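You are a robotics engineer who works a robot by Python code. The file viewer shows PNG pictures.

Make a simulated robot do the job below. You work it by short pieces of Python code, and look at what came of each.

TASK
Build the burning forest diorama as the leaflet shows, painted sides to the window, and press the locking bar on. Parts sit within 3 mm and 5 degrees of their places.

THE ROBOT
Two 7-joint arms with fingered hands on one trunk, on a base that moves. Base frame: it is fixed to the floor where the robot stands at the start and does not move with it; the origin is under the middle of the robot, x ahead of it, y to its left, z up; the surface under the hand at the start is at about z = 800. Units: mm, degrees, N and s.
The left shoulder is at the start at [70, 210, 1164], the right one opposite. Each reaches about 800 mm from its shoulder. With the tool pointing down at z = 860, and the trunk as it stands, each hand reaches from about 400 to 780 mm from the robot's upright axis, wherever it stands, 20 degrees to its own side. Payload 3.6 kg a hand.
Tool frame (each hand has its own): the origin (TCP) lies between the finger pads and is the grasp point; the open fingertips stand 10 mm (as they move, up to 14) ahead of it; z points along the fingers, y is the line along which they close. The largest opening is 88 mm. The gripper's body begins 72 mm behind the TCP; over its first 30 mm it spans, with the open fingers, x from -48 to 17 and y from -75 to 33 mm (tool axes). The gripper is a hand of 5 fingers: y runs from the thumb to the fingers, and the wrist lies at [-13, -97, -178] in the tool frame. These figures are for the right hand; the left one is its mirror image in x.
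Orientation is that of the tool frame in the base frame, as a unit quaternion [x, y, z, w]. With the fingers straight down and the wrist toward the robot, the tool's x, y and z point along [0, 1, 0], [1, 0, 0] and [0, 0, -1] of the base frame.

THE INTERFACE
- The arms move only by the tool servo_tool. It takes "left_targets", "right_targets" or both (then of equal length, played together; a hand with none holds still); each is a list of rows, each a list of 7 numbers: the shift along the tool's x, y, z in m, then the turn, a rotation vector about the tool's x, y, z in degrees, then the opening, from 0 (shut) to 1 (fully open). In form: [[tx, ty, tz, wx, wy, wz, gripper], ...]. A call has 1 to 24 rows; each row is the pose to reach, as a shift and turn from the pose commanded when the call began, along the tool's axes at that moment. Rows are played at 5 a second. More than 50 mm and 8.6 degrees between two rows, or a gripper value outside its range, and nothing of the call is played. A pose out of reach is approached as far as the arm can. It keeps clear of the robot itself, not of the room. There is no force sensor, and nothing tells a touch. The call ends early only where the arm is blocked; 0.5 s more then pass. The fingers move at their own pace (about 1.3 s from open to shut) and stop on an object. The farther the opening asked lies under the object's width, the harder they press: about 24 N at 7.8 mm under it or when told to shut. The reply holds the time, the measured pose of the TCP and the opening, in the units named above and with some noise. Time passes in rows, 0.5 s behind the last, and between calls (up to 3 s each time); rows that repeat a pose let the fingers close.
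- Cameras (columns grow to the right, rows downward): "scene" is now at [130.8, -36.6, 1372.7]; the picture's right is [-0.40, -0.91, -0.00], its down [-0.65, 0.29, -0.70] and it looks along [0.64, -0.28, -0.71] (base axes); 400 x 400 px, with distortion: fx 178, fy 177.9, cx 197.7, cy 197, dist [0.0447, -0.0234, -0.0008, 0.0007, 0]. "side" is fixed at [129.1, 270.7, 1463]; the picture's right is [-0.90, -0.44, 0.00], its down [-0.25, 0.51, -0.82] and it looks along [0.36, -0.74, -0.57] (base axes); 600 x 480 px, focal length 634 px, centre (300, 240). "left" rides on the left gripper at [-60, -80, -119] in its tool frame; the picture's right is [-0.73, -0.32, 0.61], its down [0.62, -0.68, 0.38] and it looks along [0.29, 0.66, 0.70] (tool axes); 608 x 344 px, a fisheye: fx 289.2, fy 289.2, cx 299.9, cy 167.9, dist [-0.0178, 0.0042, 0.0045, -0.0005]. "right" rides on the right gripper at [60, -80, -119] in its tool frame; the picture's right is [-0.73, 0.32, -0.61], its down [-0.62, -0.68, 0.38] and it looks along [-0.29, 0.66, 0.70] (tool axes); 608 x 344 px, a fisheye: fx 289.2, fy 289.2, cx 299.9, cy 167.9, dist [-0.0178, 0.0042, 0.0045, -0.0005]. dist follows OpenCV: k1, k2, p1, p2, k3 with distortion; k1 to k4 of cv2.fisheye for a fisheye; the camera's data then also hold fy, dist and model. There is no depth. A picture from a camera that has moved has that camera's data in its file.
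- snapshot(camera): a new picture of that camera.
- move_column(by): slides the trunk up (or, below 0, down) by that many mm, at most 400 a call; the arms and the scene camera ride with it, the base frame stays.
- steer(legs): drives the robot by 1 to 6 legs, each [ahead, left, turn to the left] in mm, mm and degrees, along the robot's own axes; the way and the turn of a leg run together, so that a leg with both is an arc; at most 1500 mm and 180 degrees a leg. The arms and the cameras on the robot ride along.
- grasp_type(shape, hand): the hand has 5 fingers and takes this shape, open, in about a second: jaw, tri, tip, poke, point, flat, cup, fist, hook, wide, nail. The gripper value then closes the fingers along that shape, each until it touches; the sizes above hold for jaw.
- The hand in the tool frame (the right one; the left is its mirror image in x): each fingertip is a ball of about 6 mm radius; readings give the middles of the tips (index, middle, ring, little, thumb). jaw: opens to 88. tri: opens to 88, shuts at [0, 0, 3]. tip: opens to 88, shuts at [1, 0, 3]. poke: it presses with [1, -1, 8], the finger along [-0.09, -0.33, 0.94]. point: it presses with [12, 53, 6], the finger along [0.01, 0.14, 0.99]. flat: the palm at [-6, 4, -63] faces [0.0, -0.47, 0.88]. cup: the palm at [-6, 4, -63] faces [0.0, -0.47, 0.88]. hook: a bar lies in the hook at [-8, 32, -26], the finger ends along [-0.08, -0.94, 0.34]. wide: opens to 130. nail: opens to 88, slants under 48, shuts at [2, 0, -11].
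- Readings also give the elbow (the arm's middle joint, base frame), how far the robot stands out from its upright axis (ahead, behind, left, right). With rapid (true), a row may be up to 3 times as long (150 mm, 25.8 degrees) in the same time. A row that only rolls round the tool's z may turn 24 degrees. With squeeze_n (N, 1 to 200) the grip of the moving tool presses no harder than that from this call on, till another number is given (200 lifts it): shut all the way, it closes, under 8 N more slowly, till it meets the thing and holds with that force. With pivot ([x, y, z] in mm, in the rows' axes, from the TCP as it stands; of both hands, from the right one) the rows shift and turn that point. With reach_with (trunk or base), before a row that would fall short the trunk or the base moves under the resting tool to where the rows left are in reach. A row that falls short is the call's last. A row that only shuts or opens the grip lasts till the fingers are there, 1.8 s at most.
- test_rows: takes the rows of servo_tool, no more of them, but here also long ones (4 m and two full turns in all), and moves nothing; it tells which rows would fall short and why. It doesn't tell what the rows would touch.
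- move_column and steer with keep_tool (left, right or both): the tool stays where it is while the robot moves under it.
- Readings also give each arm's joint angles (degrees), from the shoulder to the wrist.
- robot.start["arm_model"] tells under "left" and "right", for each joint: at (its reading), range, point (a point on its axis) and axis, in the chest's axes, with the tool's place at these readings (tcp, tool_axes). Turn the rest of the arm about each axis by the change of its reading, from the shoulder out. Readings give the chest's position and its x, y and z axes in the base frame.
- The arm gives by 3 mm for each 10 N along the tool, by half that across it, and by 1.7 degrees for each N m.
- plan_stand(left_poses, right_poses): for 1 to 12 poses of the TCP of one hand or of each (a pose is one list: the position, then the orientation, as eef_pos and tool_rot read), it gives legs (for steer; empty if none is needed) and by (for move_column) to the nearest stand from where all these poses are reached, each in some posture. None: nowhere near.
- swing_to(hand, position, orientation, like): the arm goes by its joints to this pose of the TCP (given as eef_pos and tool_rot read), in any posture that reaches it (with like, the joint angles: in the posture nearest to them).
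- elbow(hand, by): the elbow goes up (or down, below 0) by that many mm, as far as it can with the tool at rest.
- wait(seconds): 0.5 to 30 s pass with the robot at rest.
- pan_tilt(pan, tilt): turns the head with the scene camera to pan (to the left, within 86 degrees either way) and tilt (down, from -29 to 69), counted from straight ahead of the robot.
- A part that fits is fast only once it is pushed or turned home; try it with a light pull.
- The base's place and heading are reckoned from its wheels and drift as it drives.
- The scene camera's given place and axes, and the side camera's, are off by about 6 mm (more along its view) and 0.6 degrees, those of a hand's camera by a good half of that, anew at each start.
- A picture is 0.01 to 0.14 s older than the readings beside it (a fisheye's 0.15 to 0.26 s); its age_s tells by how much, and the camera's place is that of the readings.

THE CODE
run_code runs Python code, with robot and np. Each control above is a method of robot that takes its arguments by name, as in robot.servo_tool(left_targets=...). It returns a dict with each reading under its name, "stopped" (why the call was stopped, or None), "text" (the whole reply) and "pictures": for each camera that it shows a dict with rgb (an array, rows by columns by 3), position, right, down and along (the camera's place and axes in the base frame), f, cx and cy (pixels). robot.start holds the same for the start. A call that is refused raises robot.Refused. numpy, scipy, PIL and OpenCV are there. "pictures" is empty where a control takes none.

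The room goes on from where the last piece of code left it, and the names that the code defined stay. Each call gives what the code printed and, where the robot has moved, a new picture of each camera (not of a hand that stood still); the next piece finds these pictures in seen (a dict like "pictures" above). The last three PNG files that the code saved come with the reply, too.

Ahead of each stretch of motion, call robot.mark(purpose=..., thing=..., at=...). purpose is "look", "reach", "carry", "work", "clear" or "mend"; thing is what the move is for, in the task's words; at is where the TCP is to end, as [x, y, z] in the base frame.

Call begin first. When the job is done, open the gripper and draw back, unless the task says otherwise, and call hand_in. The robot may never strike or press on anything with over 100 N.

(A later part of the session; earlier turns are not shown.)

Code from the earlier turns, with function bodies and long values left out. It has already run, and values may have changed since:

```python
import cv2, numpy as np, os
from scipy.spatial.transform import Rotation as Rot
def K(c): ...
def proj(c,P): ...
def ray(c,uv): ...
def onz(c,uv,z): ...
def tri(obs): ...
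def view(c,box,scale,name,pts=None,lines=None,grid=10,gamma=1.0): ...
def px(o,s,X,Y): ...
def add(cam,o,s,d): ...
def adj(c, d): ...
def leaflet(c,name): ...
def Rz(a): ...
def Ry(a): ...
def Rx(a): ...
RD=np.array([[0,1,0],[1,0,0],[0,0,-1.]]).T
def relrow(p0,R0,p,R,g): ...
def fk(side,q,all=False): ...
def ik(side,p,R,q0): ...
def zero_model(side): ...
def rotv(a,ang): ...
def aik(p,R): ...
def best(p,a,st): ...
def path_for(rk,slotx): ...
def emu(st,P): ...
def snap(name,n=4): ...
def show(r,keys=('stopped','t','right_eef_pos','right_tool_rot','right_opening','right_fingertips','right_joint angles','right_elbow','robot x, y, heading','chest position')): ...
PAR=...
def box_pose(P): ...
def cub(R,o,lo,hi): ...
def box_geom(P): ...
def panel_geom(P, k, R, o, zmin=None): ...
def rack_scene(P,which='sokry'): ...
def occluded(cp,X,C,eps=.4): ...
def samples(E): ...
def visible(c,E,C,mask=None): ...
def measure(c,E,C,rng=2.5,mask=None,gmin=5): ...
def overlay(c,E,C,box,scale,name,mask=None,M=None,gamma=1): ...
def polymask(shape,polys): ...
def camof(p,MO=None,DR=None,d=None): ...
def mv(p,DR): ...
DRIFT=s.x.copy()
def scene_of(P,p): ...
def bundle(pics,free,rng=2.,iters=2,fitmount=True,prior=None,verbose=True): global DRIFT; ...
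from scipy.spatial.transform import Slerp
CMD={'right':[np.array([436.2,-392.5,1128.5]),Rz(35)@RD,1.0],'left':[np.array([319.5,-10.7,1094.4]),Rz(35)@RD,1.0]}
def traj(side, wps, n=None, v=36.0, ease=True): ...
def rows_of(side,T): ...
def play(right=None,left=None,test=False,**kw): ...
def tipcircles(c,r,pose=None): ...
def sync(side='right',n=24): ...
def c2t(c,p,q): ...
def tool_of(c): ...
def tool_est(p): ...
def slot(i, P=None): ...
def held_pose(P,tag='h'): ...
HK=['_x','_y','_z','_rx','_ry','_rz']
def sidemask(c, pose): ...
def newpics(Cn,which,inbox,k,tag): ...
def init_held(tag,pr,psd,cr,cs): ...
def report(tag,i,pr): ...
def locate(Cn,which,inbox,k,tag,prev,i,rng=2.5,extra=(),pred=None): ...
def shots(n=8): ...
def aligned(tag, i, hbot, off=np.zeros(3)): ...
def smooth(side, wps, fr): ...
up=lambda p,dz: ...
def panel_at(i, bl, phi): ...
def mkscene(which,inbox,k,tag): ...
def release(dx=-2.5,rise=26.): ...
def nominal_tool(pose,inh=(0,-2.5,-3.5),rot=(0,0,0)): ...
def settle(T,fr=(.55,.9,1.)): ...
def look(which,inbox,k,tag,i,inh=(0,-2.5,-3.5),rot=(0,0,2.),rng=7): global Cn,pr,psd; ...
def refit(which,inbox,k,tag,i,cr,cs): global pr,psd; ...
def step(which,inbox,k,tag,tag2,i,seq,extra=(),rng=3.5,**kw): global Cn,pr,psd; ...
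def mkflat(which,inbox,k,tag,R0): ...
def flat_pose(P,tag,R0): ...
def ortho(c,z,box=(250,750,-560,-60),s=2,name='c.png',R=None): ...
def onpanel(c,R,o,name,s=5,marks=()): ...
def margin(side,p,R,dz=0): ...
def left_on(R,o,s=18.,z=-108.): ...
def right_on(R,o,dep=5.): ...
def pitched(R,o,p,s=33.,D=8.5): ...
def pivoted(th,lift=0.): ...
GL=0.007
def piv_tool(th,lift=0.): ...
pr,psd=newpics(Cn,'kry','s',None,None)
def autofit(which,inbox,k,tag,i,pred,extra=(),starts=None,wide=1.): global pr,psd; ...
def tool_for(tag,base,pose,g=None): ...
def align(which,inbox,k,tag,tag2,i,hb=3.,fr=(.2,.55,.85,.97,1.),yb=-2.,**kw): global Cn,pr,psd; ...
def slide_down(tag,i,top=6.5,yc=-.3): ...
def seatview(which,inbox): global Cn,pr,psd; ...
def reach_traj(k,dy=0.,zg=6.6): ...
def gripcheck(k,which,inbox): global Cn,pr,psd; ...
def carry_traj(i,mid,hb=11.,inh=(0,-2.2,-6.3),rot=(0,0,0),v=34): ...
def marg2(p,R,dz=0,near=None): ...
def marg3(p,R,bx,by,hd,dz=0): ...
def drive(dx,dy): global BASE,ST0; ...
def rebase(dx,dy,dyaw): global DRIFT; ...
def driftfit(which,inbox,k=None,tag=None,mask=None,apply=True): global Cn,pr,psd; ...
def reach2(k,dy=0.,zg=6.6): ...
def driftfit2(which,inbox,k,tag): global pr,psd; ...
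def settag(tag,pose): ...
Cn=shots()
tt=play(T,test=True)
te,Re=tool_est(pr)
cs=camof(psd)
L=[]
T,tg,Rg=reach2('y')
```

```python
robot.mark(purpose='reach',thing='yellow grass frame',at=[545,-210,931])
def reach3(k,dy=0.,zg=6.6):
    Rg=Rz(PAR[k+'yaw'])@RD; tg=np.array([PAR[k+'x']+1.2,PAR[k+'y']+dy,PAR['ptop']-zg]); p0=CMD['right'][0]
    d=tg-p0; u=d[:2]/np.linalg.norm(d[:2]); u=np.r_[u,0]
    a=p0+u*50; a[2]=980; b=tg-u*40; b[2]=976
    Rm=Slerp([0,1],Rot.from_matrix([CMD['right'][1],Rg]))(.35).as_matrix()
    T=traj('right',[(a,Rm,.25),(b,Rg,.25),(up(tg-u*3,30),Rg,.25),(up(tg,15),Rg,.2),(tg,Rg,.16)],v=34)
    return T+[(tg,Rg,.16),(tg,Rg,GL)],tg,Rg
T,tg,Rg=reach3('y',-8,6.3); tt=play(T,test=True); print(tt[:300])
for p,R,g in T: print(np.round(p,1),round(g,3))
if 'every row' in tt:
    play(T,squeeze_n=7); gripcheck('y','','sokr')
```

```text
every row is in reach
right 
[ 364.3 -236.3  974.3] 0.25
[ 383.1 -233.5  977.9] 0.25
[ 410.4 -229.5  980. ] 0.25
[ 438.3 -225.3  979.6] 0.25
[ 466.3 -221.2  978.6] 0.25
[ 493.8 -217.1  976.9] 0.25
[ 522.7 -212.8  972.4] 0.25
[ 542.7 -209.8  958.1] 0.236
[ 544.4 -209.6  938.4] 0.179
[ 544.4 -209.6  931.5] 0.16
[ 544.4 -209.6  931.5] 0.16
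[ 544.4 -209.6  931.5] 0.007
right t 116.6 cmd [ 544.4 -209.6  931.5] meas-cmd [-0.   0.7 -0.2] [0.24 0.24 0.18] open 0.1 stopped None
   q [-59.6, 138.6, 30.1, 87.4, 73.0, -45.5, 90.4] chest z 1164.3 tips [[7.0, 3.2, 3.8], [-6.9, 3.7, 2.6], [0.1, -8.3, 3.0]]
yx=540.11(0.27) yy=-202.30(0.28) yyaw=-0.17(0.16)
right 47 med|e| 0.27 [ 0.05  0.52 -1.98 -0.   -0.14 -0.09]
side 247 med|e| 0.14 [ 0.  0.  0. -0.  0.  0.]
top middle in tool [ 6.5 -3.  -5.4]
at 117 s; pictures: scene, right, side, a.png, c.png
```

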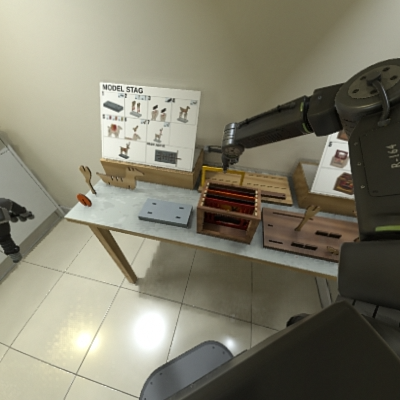

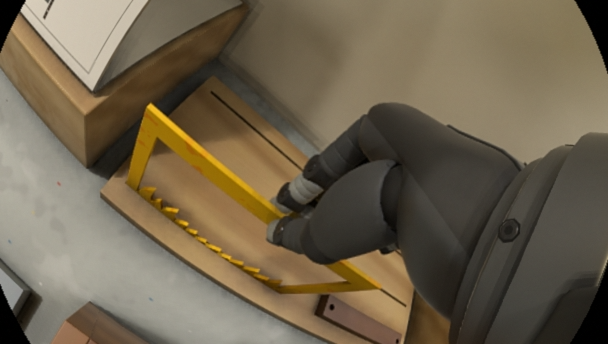

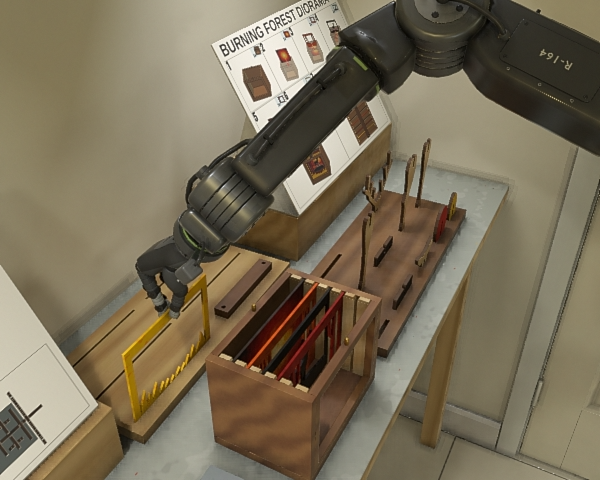

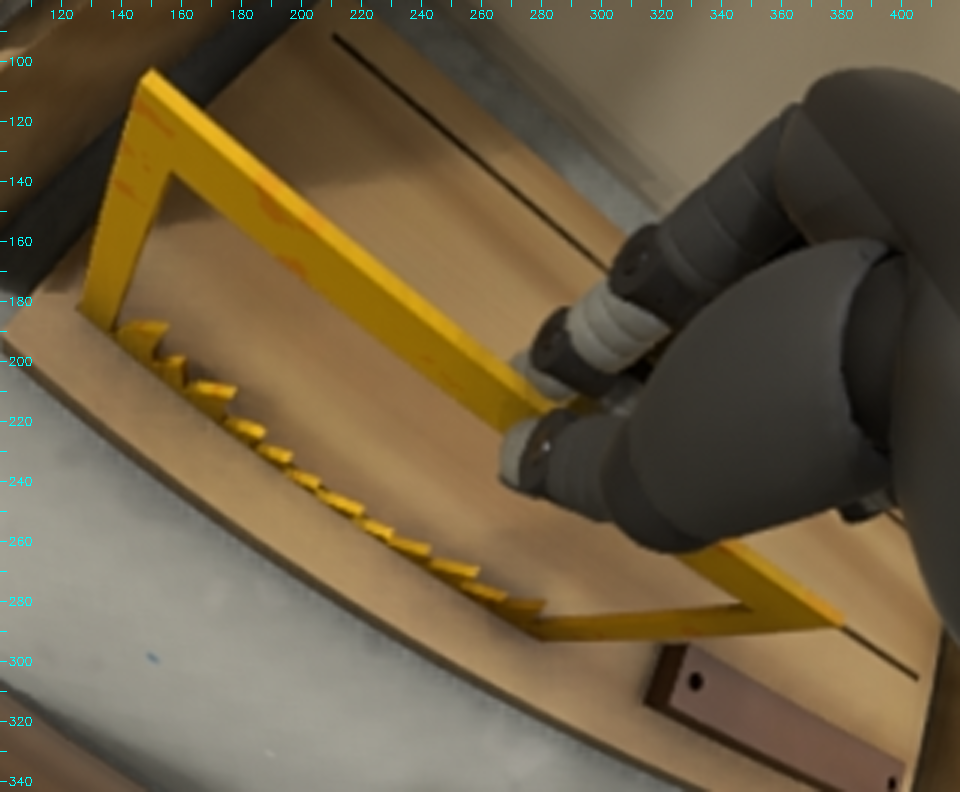

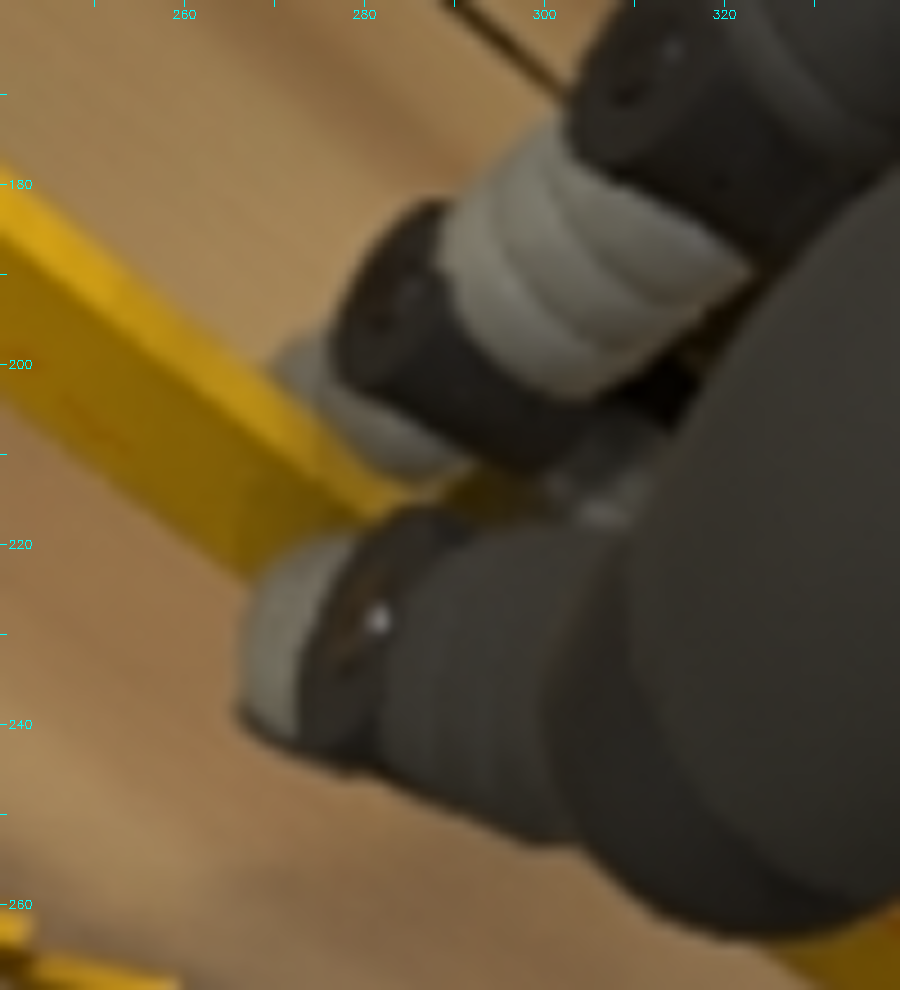

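```python
PBAR=[dict(pr)]; PBAR_DRIFT=DRIFT.copy()
p0=CMD['right'][0].copy()
T,pe=carry_traj(4,[up(p0,28),p0+[-5,-1,100],np.array([510,-217,1085.])],hb=12.,inh=(7,-2.4,-5.6),rot=(0,2,2))
tt=play(T,test=True); print(len(T),pe,tt[:300])
for p,R,g in T: print(np.round(p,1))
if 'every row' in tt:
    robot.mark(purpose='carry',thing='yellow grass frame',at=[340,-244,950])
    play(T); Cn=shots(); autofit('','sokr','y','y1',4,panel_at(4,[0,-2,12],-2.8))
```

```text
17 [ 340.14232005 -239.24658998 1086.91657211] every row is in reach
right 
[ 544.4 -209.6  931.5]
[ 544.4 -209.6  933. ]
[ 544.4 -209.6  937.6]
[ 544.4 -209.6  952.9]
[ 544.1 -209.7  978.3]
[ 541.9 -210.1 1009.6]
[ 537.8 -210.9 1039.4]
[ 523.9 -213.7 1069.7]
[ 504.  -219.1 1088.7]
[ 475.5 -231.3 1099. ]
[ 445.6 -235.5 1099.9]
[ 414.2 -237.7 1099.4]
[ 382.7 -238.9 1098.3]
[ 358.7 -239.2 1096.8]
[ 345.4 -239.2 1090.3]
[ 341.7 -239.2 1087.9]
[ 340.1 -239.2 1086.9]
right t 120.3 cmd [ 340.1 -239.2 1086.9] meas-cmd [3.7 1.7 0.9] [ 0.02  0.28 -0.12] open 0.1 stopped None
   q [-18.0, 136.6, 27.6, 132.0, 85.5, -72.9, 106.4] chest z 1163.2 tips [[7.0, 3.2, 3.8], [-7.3, 5.5, 3.1], [0.2, -7.2, 2.0]]
fit score 56 of 91
y1_x=338.84(0.25) y1_y=-230.58(0.32) y1_z=1090.57(0.40) y1_rx=-3.37(0.17) y1_ry=3.04(0.12) y1_rz=0.26(0.10)
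right 179 med|e| 0.18 [ 0.7   0.78 -1.22  0.02  0.06  0.02]
side 249 med|e| 0.15 [-0. -0.  0.  0. -0.  0.]
BL [-10.17  -2.5    9.91]; BR [-1.37 -1.98 19.81]; TL [ -3.74   5.38 138.07]; TR [  5.06   5.9  147.97]; 
rot in box [-3.44  2.96  2.9 ]
in tool [ 6.7 -3.2 -1.9] [-0.59  4.62  5.08] tool-cmd [1.4 1.6 2.2]
at 120 s; pictures: scene, right, side, a.png, b.png
```

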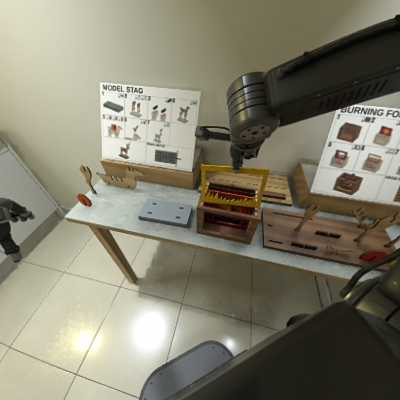

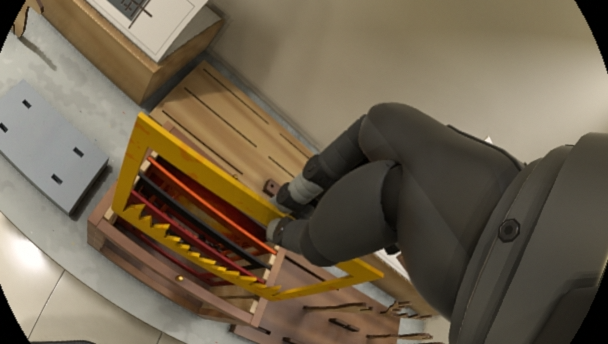

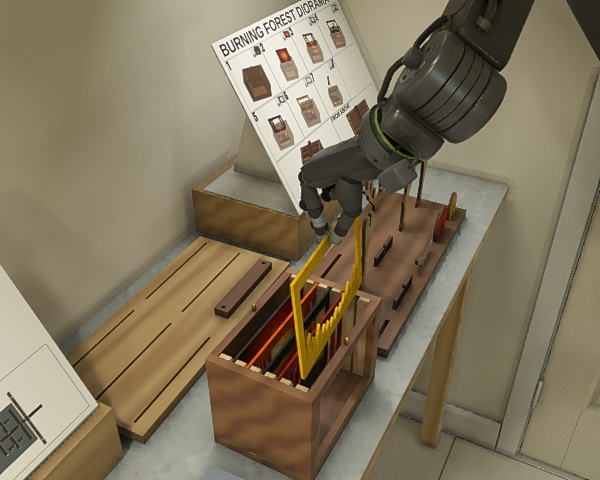

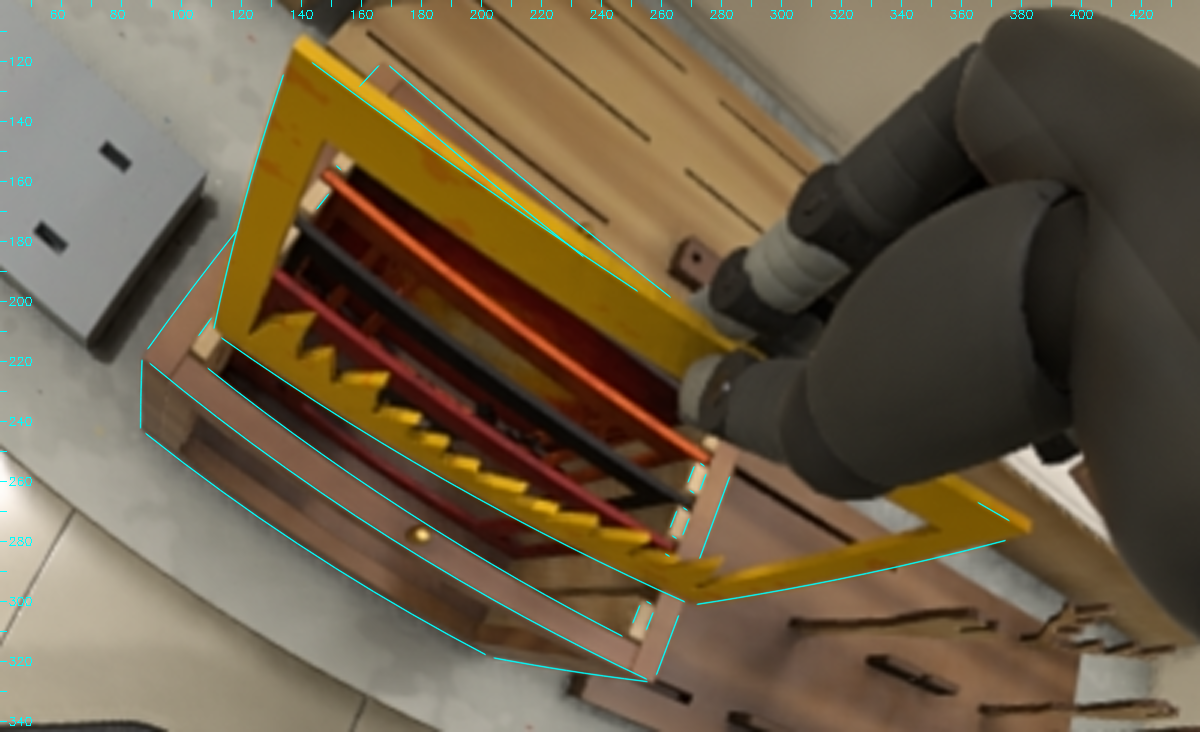

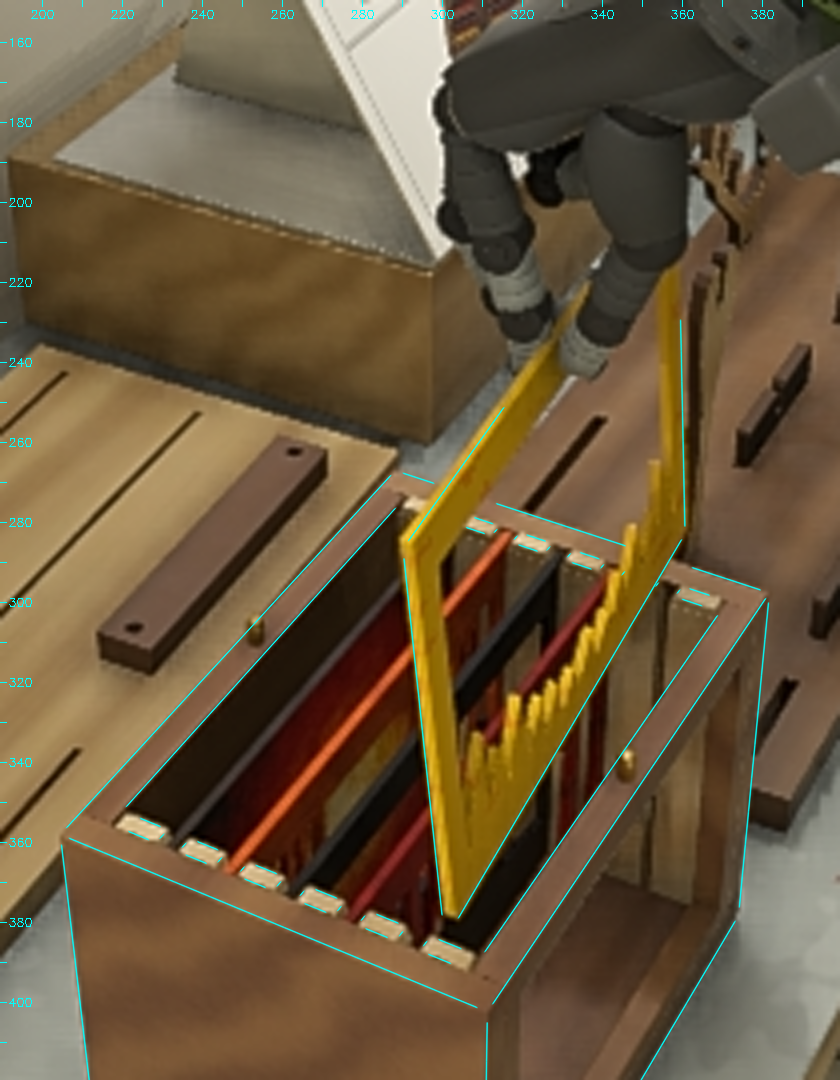

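```python
def refine(tag,i,dp=(0,0,0),rngs=(2.5,1.5)):
    R,o=held_pose(PAR,tag); settag(tag,(R,o+np.array(dp,float))); F=[tag+q for q in HK]
    for rg in rngs: bundle([pr,psd],F,rg,2,fitmount=False,verbose=(rg==rngs[-1]))
    report(tag,i,pr)
    E,C=pr['scene'](PAR); overlay(camof(pr),E,C,(40,100,440,344),3,'a.png',pr['mask']); overlay(camof(psd),E,C,(190,150,400,420),4,'b.png',psd['mask'])
refine('y1',4,(1.2,0,3.5))
```

```text
y1_x=339.65(0.24) y1_y=-230.20(0.31) y1_z=1093.75(0.39) y1_rx=-3.43(0.17) y1_ry=3.70(0.11) y1_rz=0.13(0.10)
right 173 med|e| 0.17 [ 0.61  0.87 -1.21  0.03  0.07  0.03]
side 251 med|e| 0.14 [-0. -0.  0.  0. -0.  0.]
BL [-10.74  -2.27  13.1 ]; BR [-2.19 -1.76 23.17]; TL [ -2.82   5.79 141.16]; TR [  5.73   6.31 151.23]; 
rot in box [-3.51  3.62  2.8 ]
in tool [ 7.  -2.3 -5.1] [-0.68  5.31  5.  ] tool-cmd [1.3 1.6 2.1]
at 120 s; pictures: a.png, b.png
```

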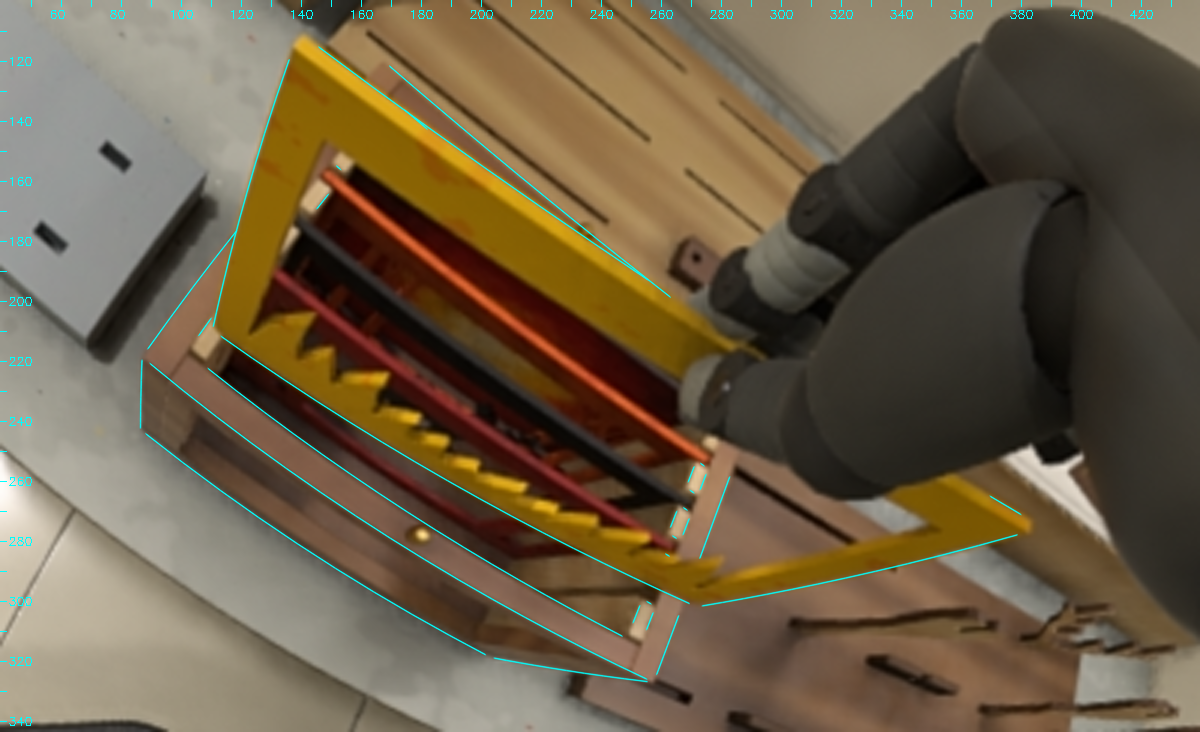

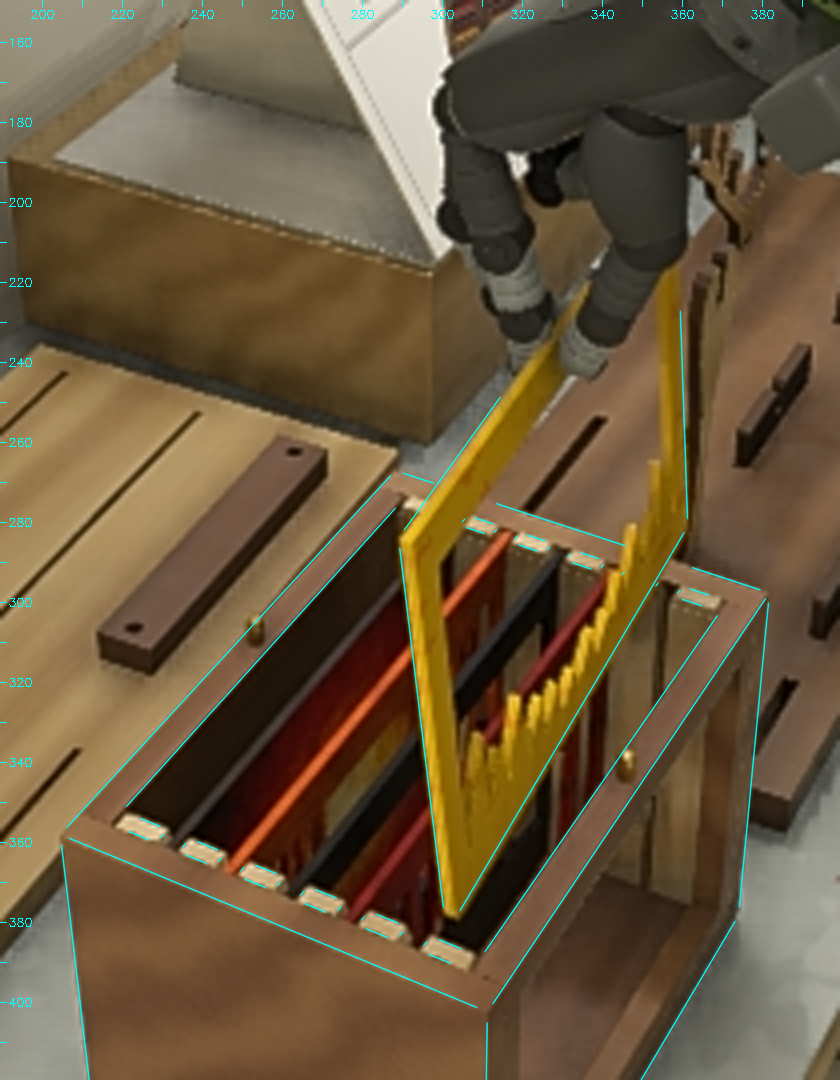

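```python
align('','sokr','y','y1','y2',4,hb=4.,yb=-2.)
```

```text
right t 121.9 cmd [ 338.6 -240.8 1077.2] meas-cmd [4.  0.5 1.4] [0.1  0.25 0.09] open 0.1 stopped None
   q [-19.1, 138.1, 26.6, 135.2, 80.5, -73.8, 115.1] chest z 1163.2 tips [[8.2, 2.8, 3.2], [-7.3, 5.5, 3.1], [0.1, -8.1, 3.1]]
fit score 56 of 91
y2_x=337.39(0.27) y2_y=-233.40(0.32) y2_z=1080.21(0.44) y2_rx=-2.25(0.18) y2_ry=-0.39(0.12) y2_rz=-2.39(0.10)
right 172 med|e| 0.18 [ 0.35  1.18 -2.7  -0.2  -0.13  0.03]
side 248 med|e| 0.15 [ 0.  0. -0. -0.  0. -0.]
BL [ 0.01 -2.35  0.9 ]; BR [ 0.43 -2.22  7.51]; TL [ -0.87   2.69 129.35]; TR [ -0.45   2.82 135.97]; 
rot in box [-2.25 -0.39  0.15]
in tool [ 6.4 -3.7 -3. ] [-0.3   4.65  4.99] tool-cmd [1.8 0.5 0.6]
at 122 s; pictures: scene, right, side, a.png, b.png
```

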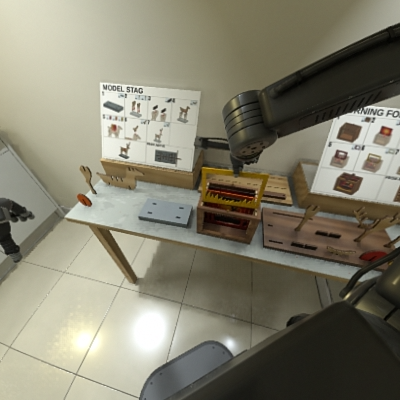

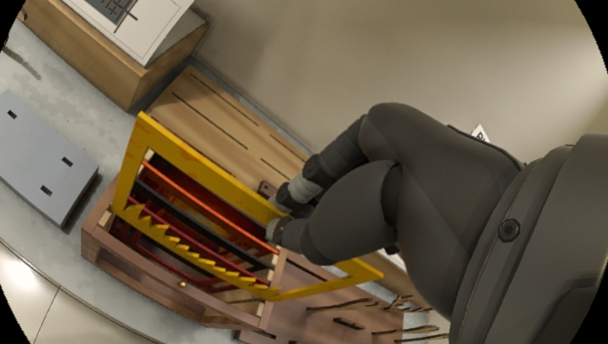

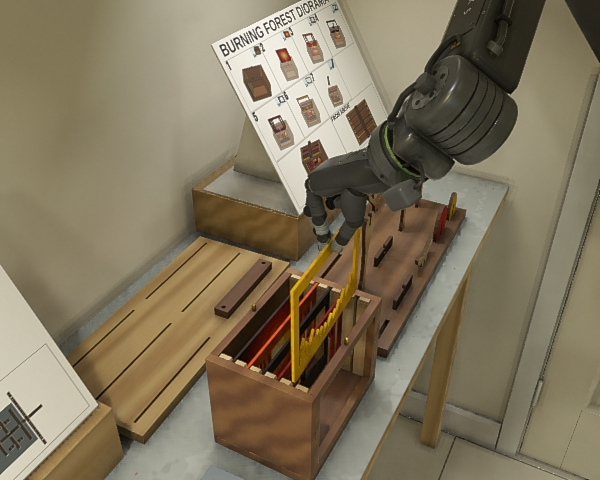

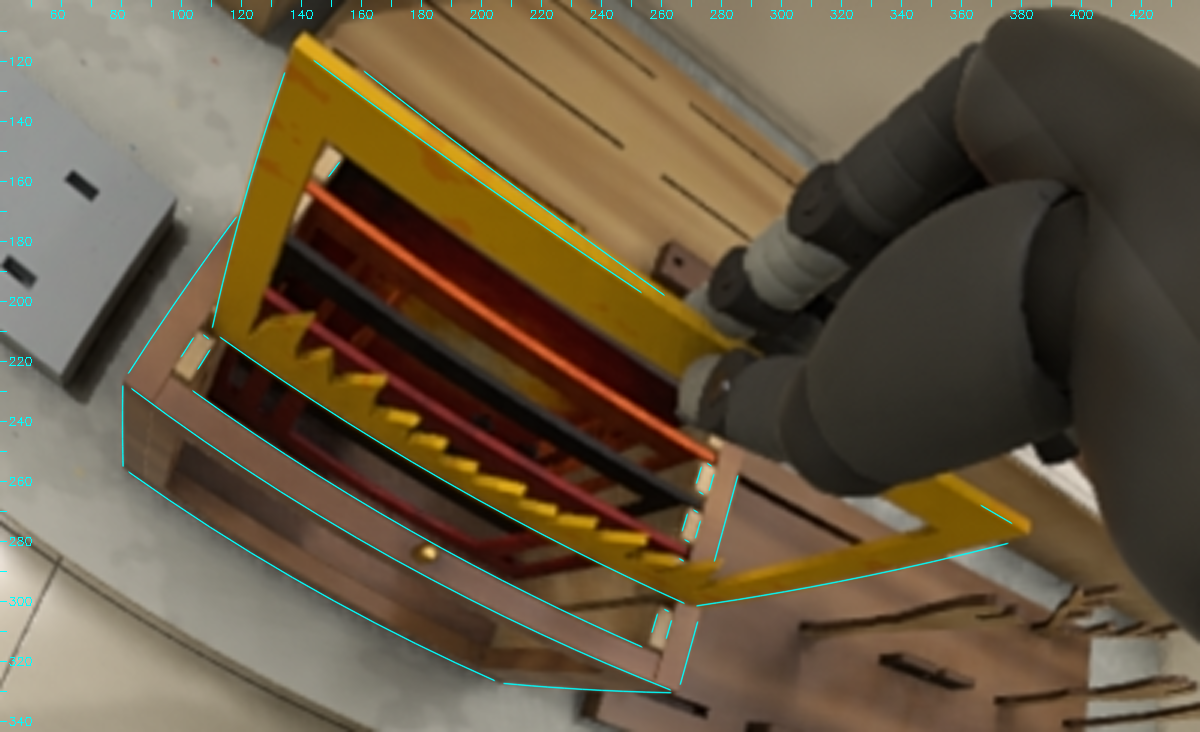

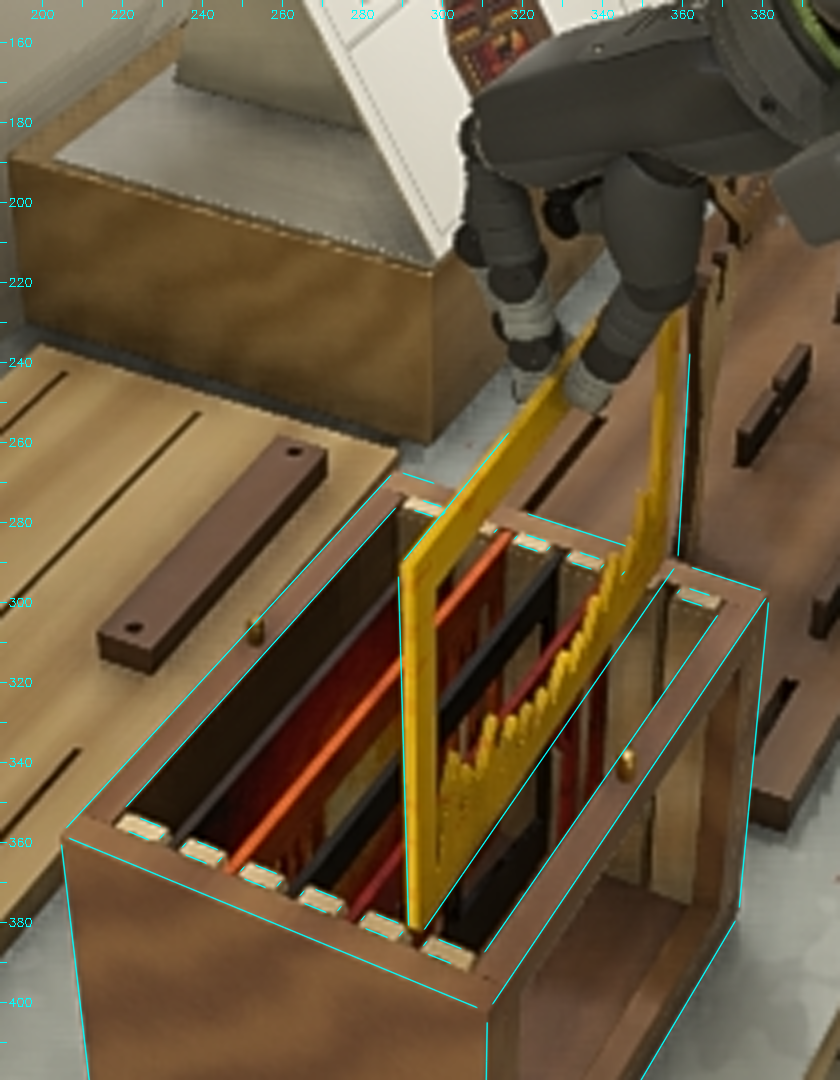

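```python
refine('y2',4,(1.0,0.3,3.2))
```

```text
y2_x=337.99(0.29) y2_y=-233.03(0.34) y2_z=1083.31(0.44) y2_rx=-2.29(0.20) y2_ry=0.25(0.13) y2_rz=-2.33(0.12)
right 169 med|e| 0.22 [-0.02  1.42 -2.77 -0.15 -0.08  0.01]
side 245 med|e| 0.16 [ 0.  0. -0. -0.  0. -0.]
BL [-0.98 -2.05  3.94]; BR [-0.28 -1.91 10.67]; TL [ -0.43   3.09 132.39]; TR [  0.26   3.22 139.13]; 
rot in box [-2.29  0.25  0.23]
in tool [ 6.6 -2.7 -6.2] [-0.32  5.34  5.06] tool-cmd [1.7 0.6 0.4]
at 122 s; pictures: a.png, b.png
```

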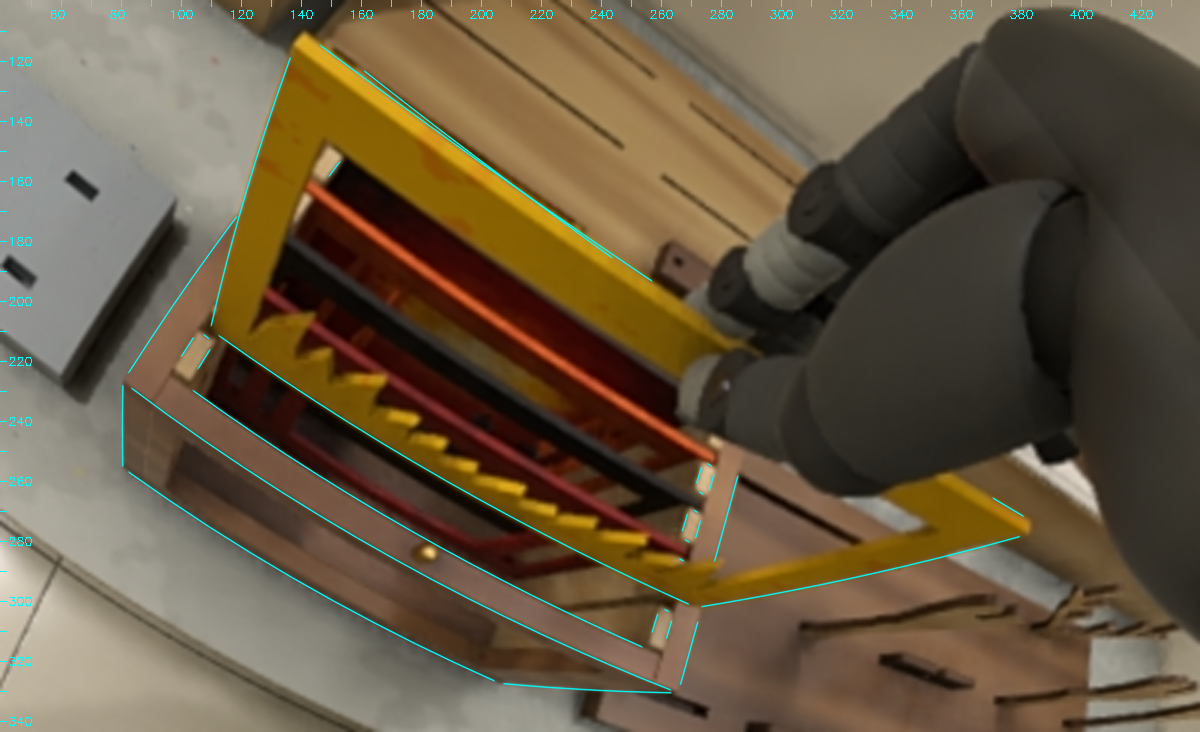

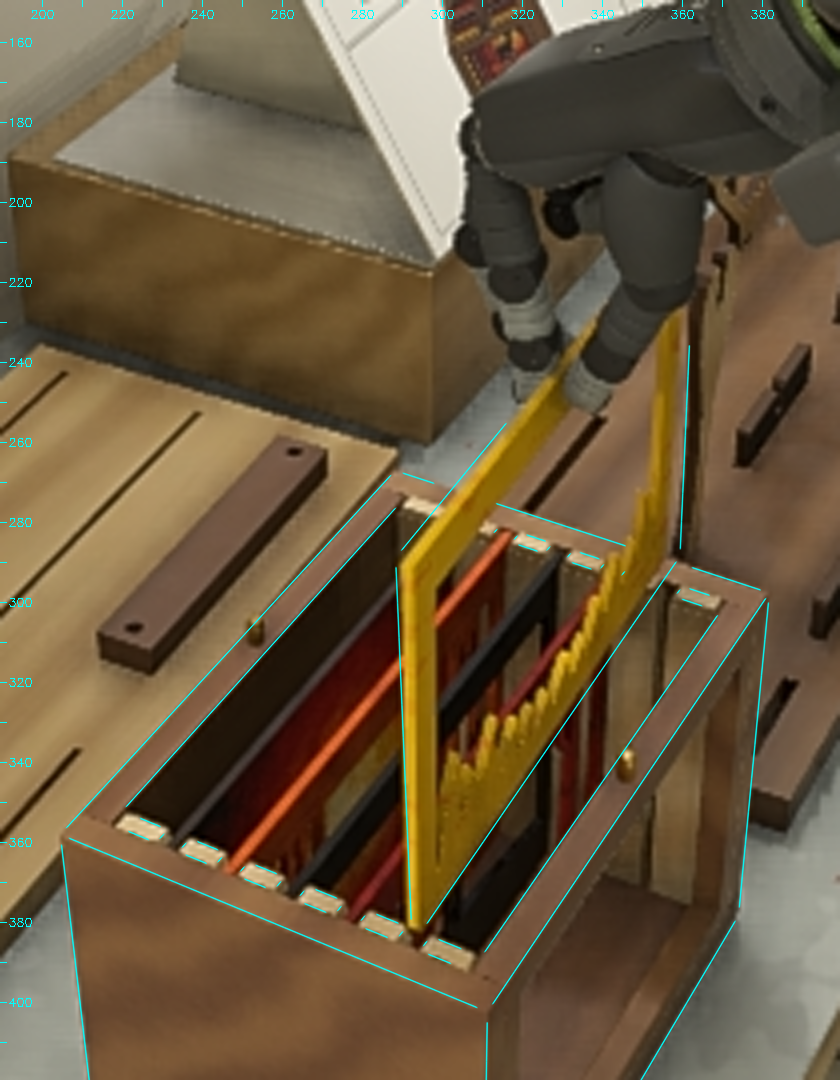

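```python
print(psd['mask'].dtype,psd['mask'].shape,psd['mask'].mean())
psd['mask']=psd['mask'].copy(); psd['mask'][205:289,356:372]=True
refine('y2',4,(0,0,0))
view(Cn['side'],(330,215,385,310),10,'c.png',lines=[proj(camof(psd),[held_pose(PAR,'y2')[1]+held_pose(PAR,'y2')[0]@np.array([-1.55,-PAR['W']/2,z]) for z in (0,-PAR['PH'])])])
```

```text
bool (480, 600) 0.15366666666666667
y2_x=338.07(0.30) y2_y=-233.00(0.34) y2_z=1083.20(0.44) y2_rx=-2.29(0.20) y2_ry=0.31(0.13) y2_rz=-2.42(0.13)
right 170 med|e| 0.22 [ 0.05  1.42 -2.81 -0.16 -0.08  0.03]
side 237 med|e| 0.16 [ 0.  0. -0. -0.  0. -0.]
BL [-0.91 -2.03  3.82]; BR [-0.48 -1.89 10.57]; TL [ -0.21   3.12 132.27]; TR [  0.21   3.25 139.02]; 
rot in box [-2.29  0.31  0.14]
in tool [ 6.7 -2.6 -6. ] [-0.35  5.41  4.99] tool-cmd [1.7 0.6 0.5]
at 122 s; pictures: a.png, b.png, c.png
```

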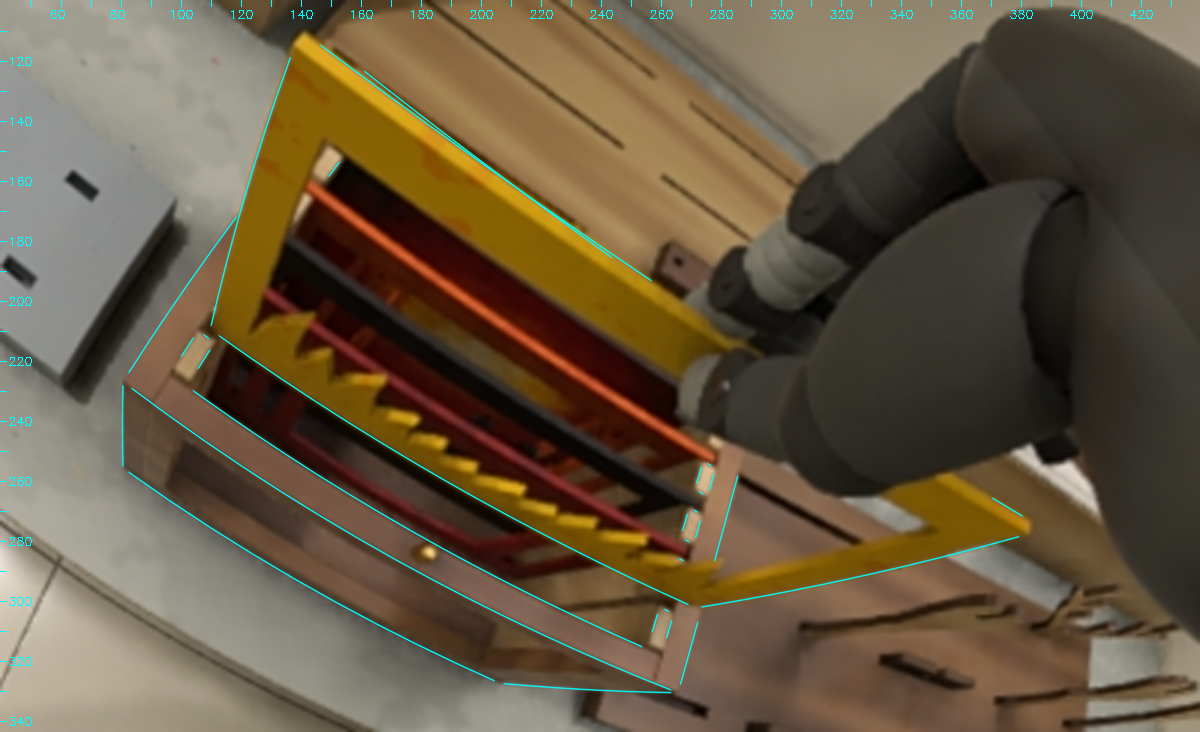

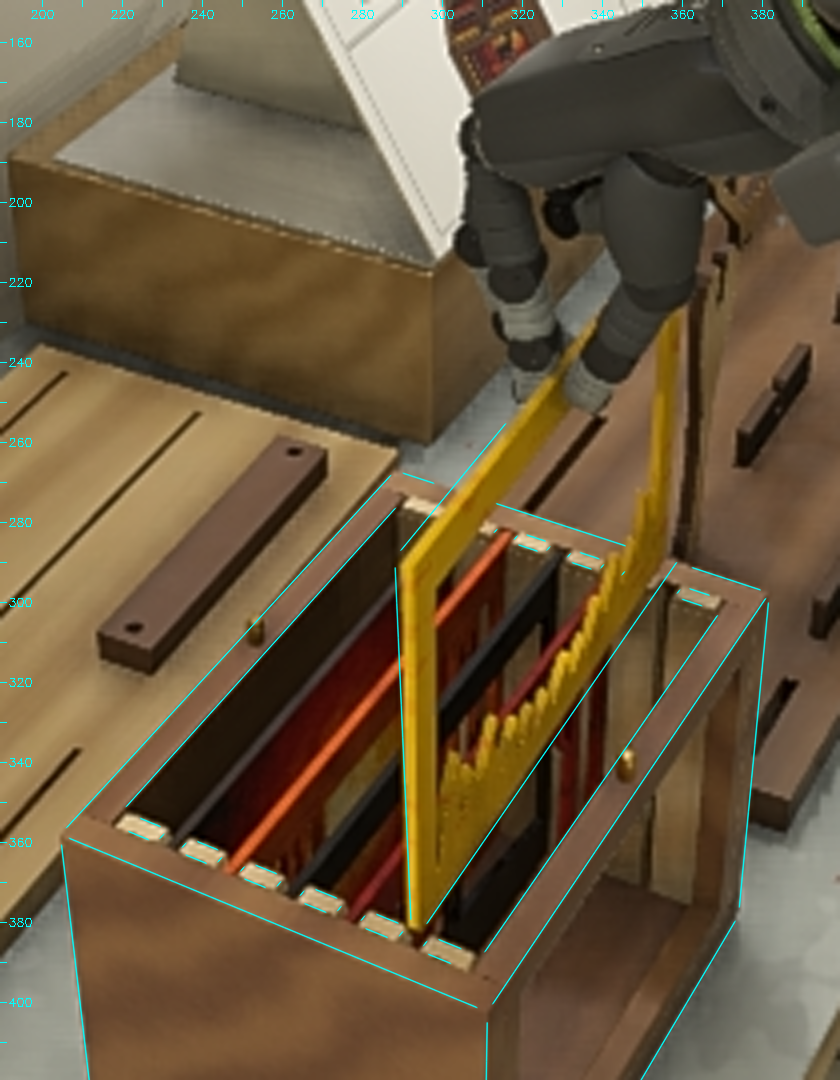

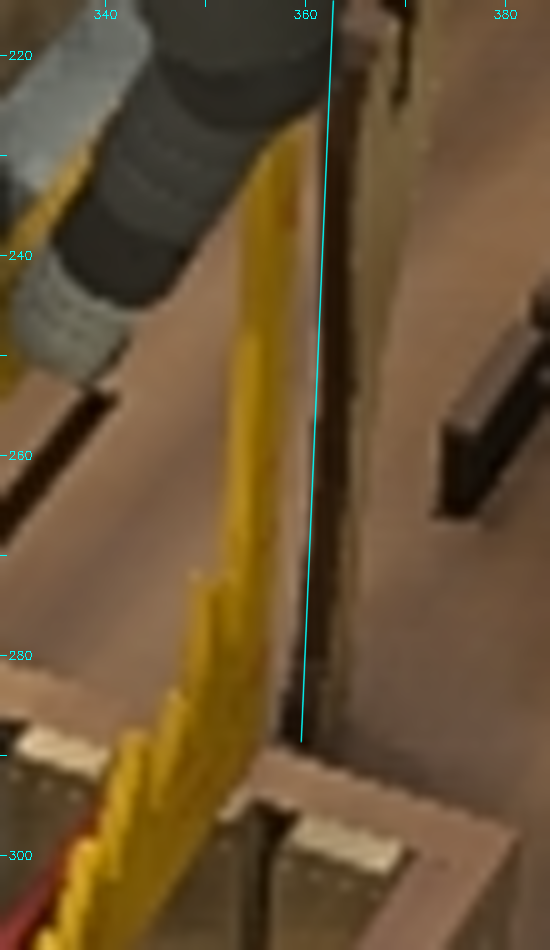

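```python
for cam in('side','right'):
    for j in range(3):
        c=robot.snapshot(camera=cam); c=c['pictures'][cam]; print(cam,{k:c[k] for k in c if k in('age_s','position')})
sv={q:PAR['y2'+q] for q in HK}
R,o=held_pose(PAR,'y2'); settag('y2s',(Rz(1.7)@R,o+[1.,0,0]))
ps=dict(psd); ps['scene']=mkscene('','sokr','y','y2s'); ps['mask']=psd['mask'].copy(); ps['mask'][205:289,356:360]=False; ps['mask'][250:289,358:372]=True
F=['y2s'+q for q in HK]
for rg in(2,1.5): bundle([ps],F,rg,2,fitmount=False,prior={'y2s_y':(sv['_y'],.5),'y2s_z':(sv['_z'],.5),'y2s_rx':(sv['_rx'],.3)})
report('y2s',4,pr)
E,C=ps['scene'](PAR); overlay(camof(pr),E,C,(40,100,440,344),3,'a.png',pr['mask']); overlay(camof(ps),E,C,(260,200,400,410),6,'b.png',ps['mask'])
```

```text
side {'position': array([ 129.1,  270.7, 1463. ]), 'age_s': 0.064}
side {'position': array([ 129.1,  270.7, 1463. ]), 'age_s': 0.064}
side {'position': array([ 129.1,  270.7, 1463. ]), 'age_s': 0.064}
right {'position': array([ 261.5, -166.1, 1185.8]), 'age_s': 0.177}
right {'position': array([ 261.5, -166.1, 1185.8]), 'age_s': 0.177}
right {'position': array([ 261.5, -166.1, 1185.8]), 'age_s': 0.177}
y2s_x=338.03(0.36) y2s_y=-232.42(0.43) y2s_z=1082.63(0.42) y2s_rx=-2.22(0.25) y2s_ry=-0.56(0.17) y2s_rz=-1.11(0.17)
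side 248 med|e| 0.15 [ 0.  0.  0. -0.  0.  0.]
y2s_x=338.01(0.40) y2s_y=-232.42(0.43) y2s_z=1082.63(0.43) y2s_rx=-2.22(0.25) y2s_ry=-0.57(0.18) y2s_rz=-1.12(0.20)
side 246 med|e| 0.15 [ 0.  0.  0. -0.  0.  0.]
BL [-0.76 -1.27  3.36]; BR [ 3.41 -1.09  9.89]; TL [ -2.17   3.67 131.82]; TR [  1.99   3.85 138.35]; 
rot in box [-2.21 -0.6   1.43]
in tool [ 7.3 -2.8 -5.5] [-0.17  4.48  6.26] tool-cmd [1.7 0.6 0.5]
at 122 s; pictures: a.png, b.png
```

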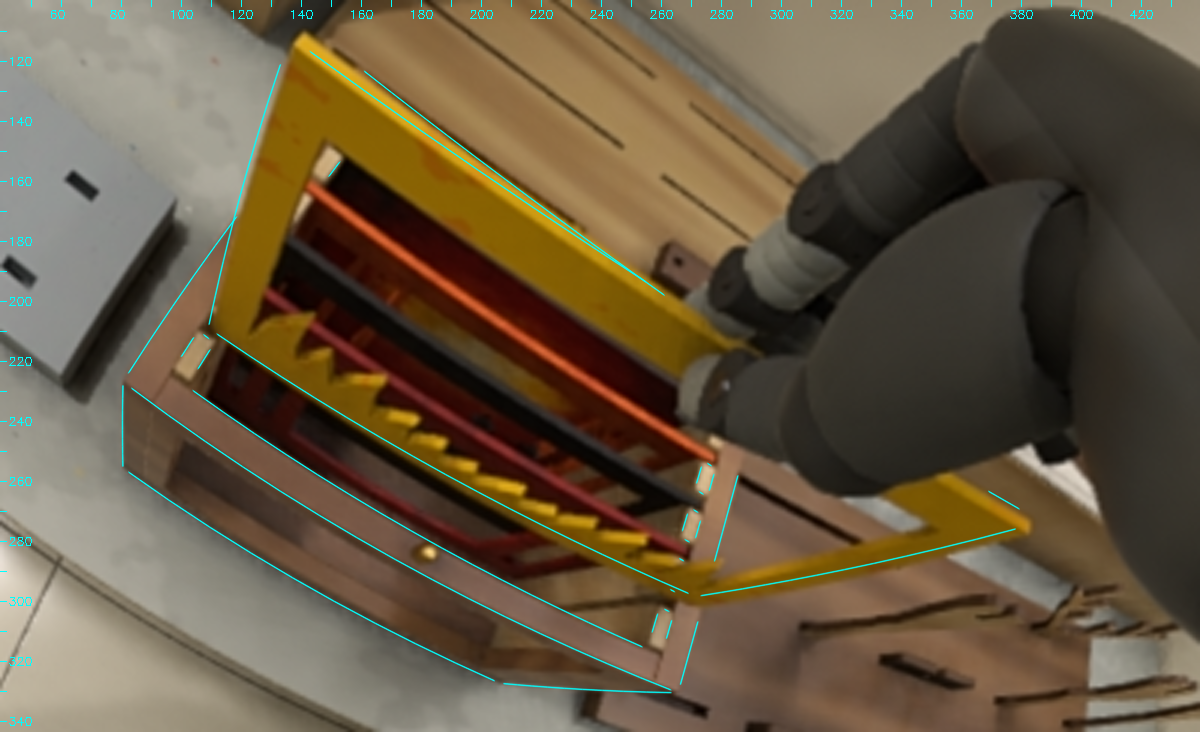

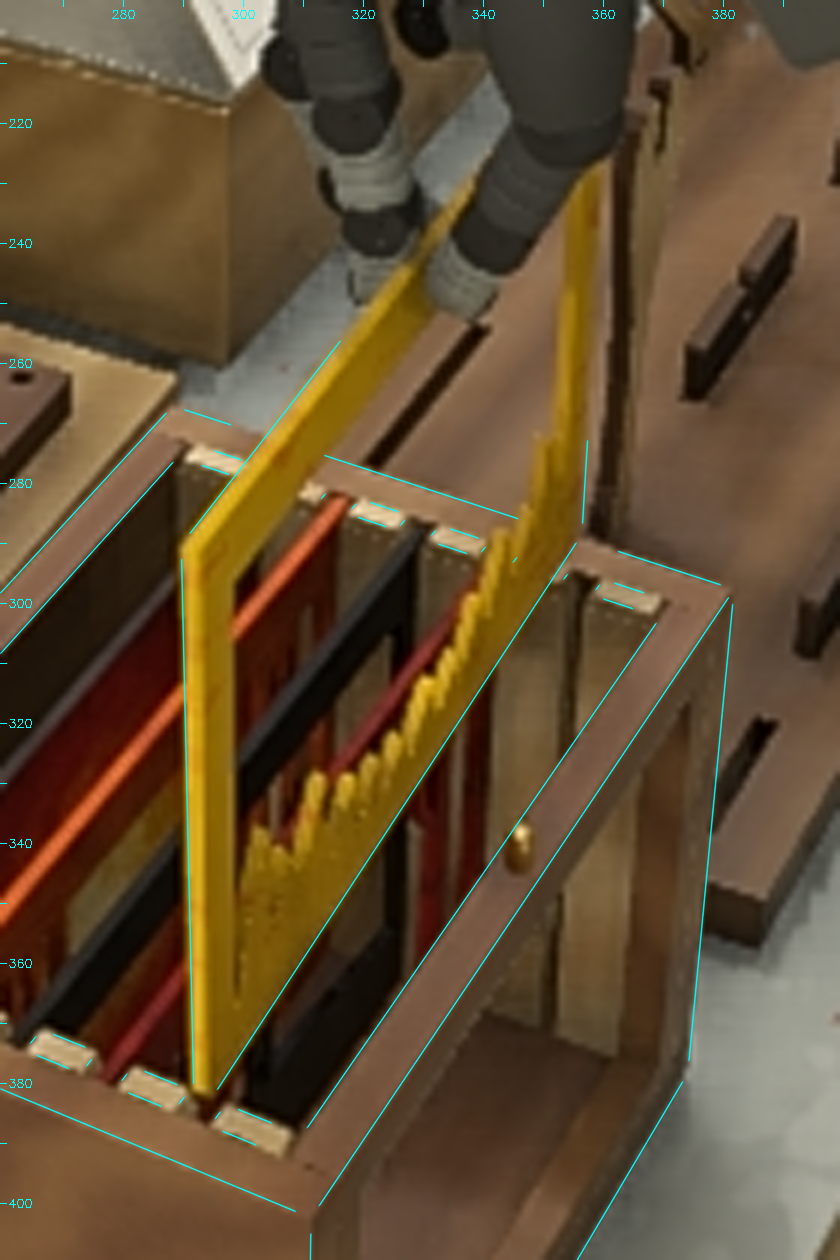

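```python
step('','sokr','y','y2s','y3',4,[([.1,-2.3,2.8],-2.9),([.2,-2.5,1.],-3.4),([.2,-2.3,-2.5],-3.6),([.2,-1.2,-5],-3.8),([.2,-.4,-5.6],-3.9)])
```

```text
right t 123.3 cmd [ 338.9 -236.2 1070.8] meas-cmd [ 3.2 -0.4  2. ] [ 0.02  0.27 -0.12] open 0.1 stopped None
   q [-21.6, 140.9, 27.7, 133.7, 82.3, -74.4, 116.2] chest z 1163.2 tips [[7.6, 3.4, 3.4], [-7.3, 5.5, 3.1], [0.1, -8.1, 3.1]]
fit score 71 of 89
y3_x=338.26(0.24) y3_y=-229.14(0.30) y3_z=1075.82(0.38) y3_rx=-4.24(0.18) y3_ry=0.15(0.11) y3_rz=-3.08(0.10)
right 177 med|e| 0.20 [ 0.2  -0.08 -0.84 -0.13 -0.05 -0.01]
side 249 med|e| 0.14 [ 0. -0.  0. -0.  0.  0.]
BL [ 0.37 -2.68 -6.17]; BR [-1.16 -2.21  6.3 ]; TL [  0.79   6.81 122.04]; TR [ -0.74   7.28 134.51]; 
rot in box [-4.24  0.16 -0.53]
in tool [ 7.1 -2.3 -4.5] [-0.32  4.72  5.82] tool-cmd [ 0.9 -0.6  1.3]
at 123 s; pictures: scene, right, side, a.png, b.png
```

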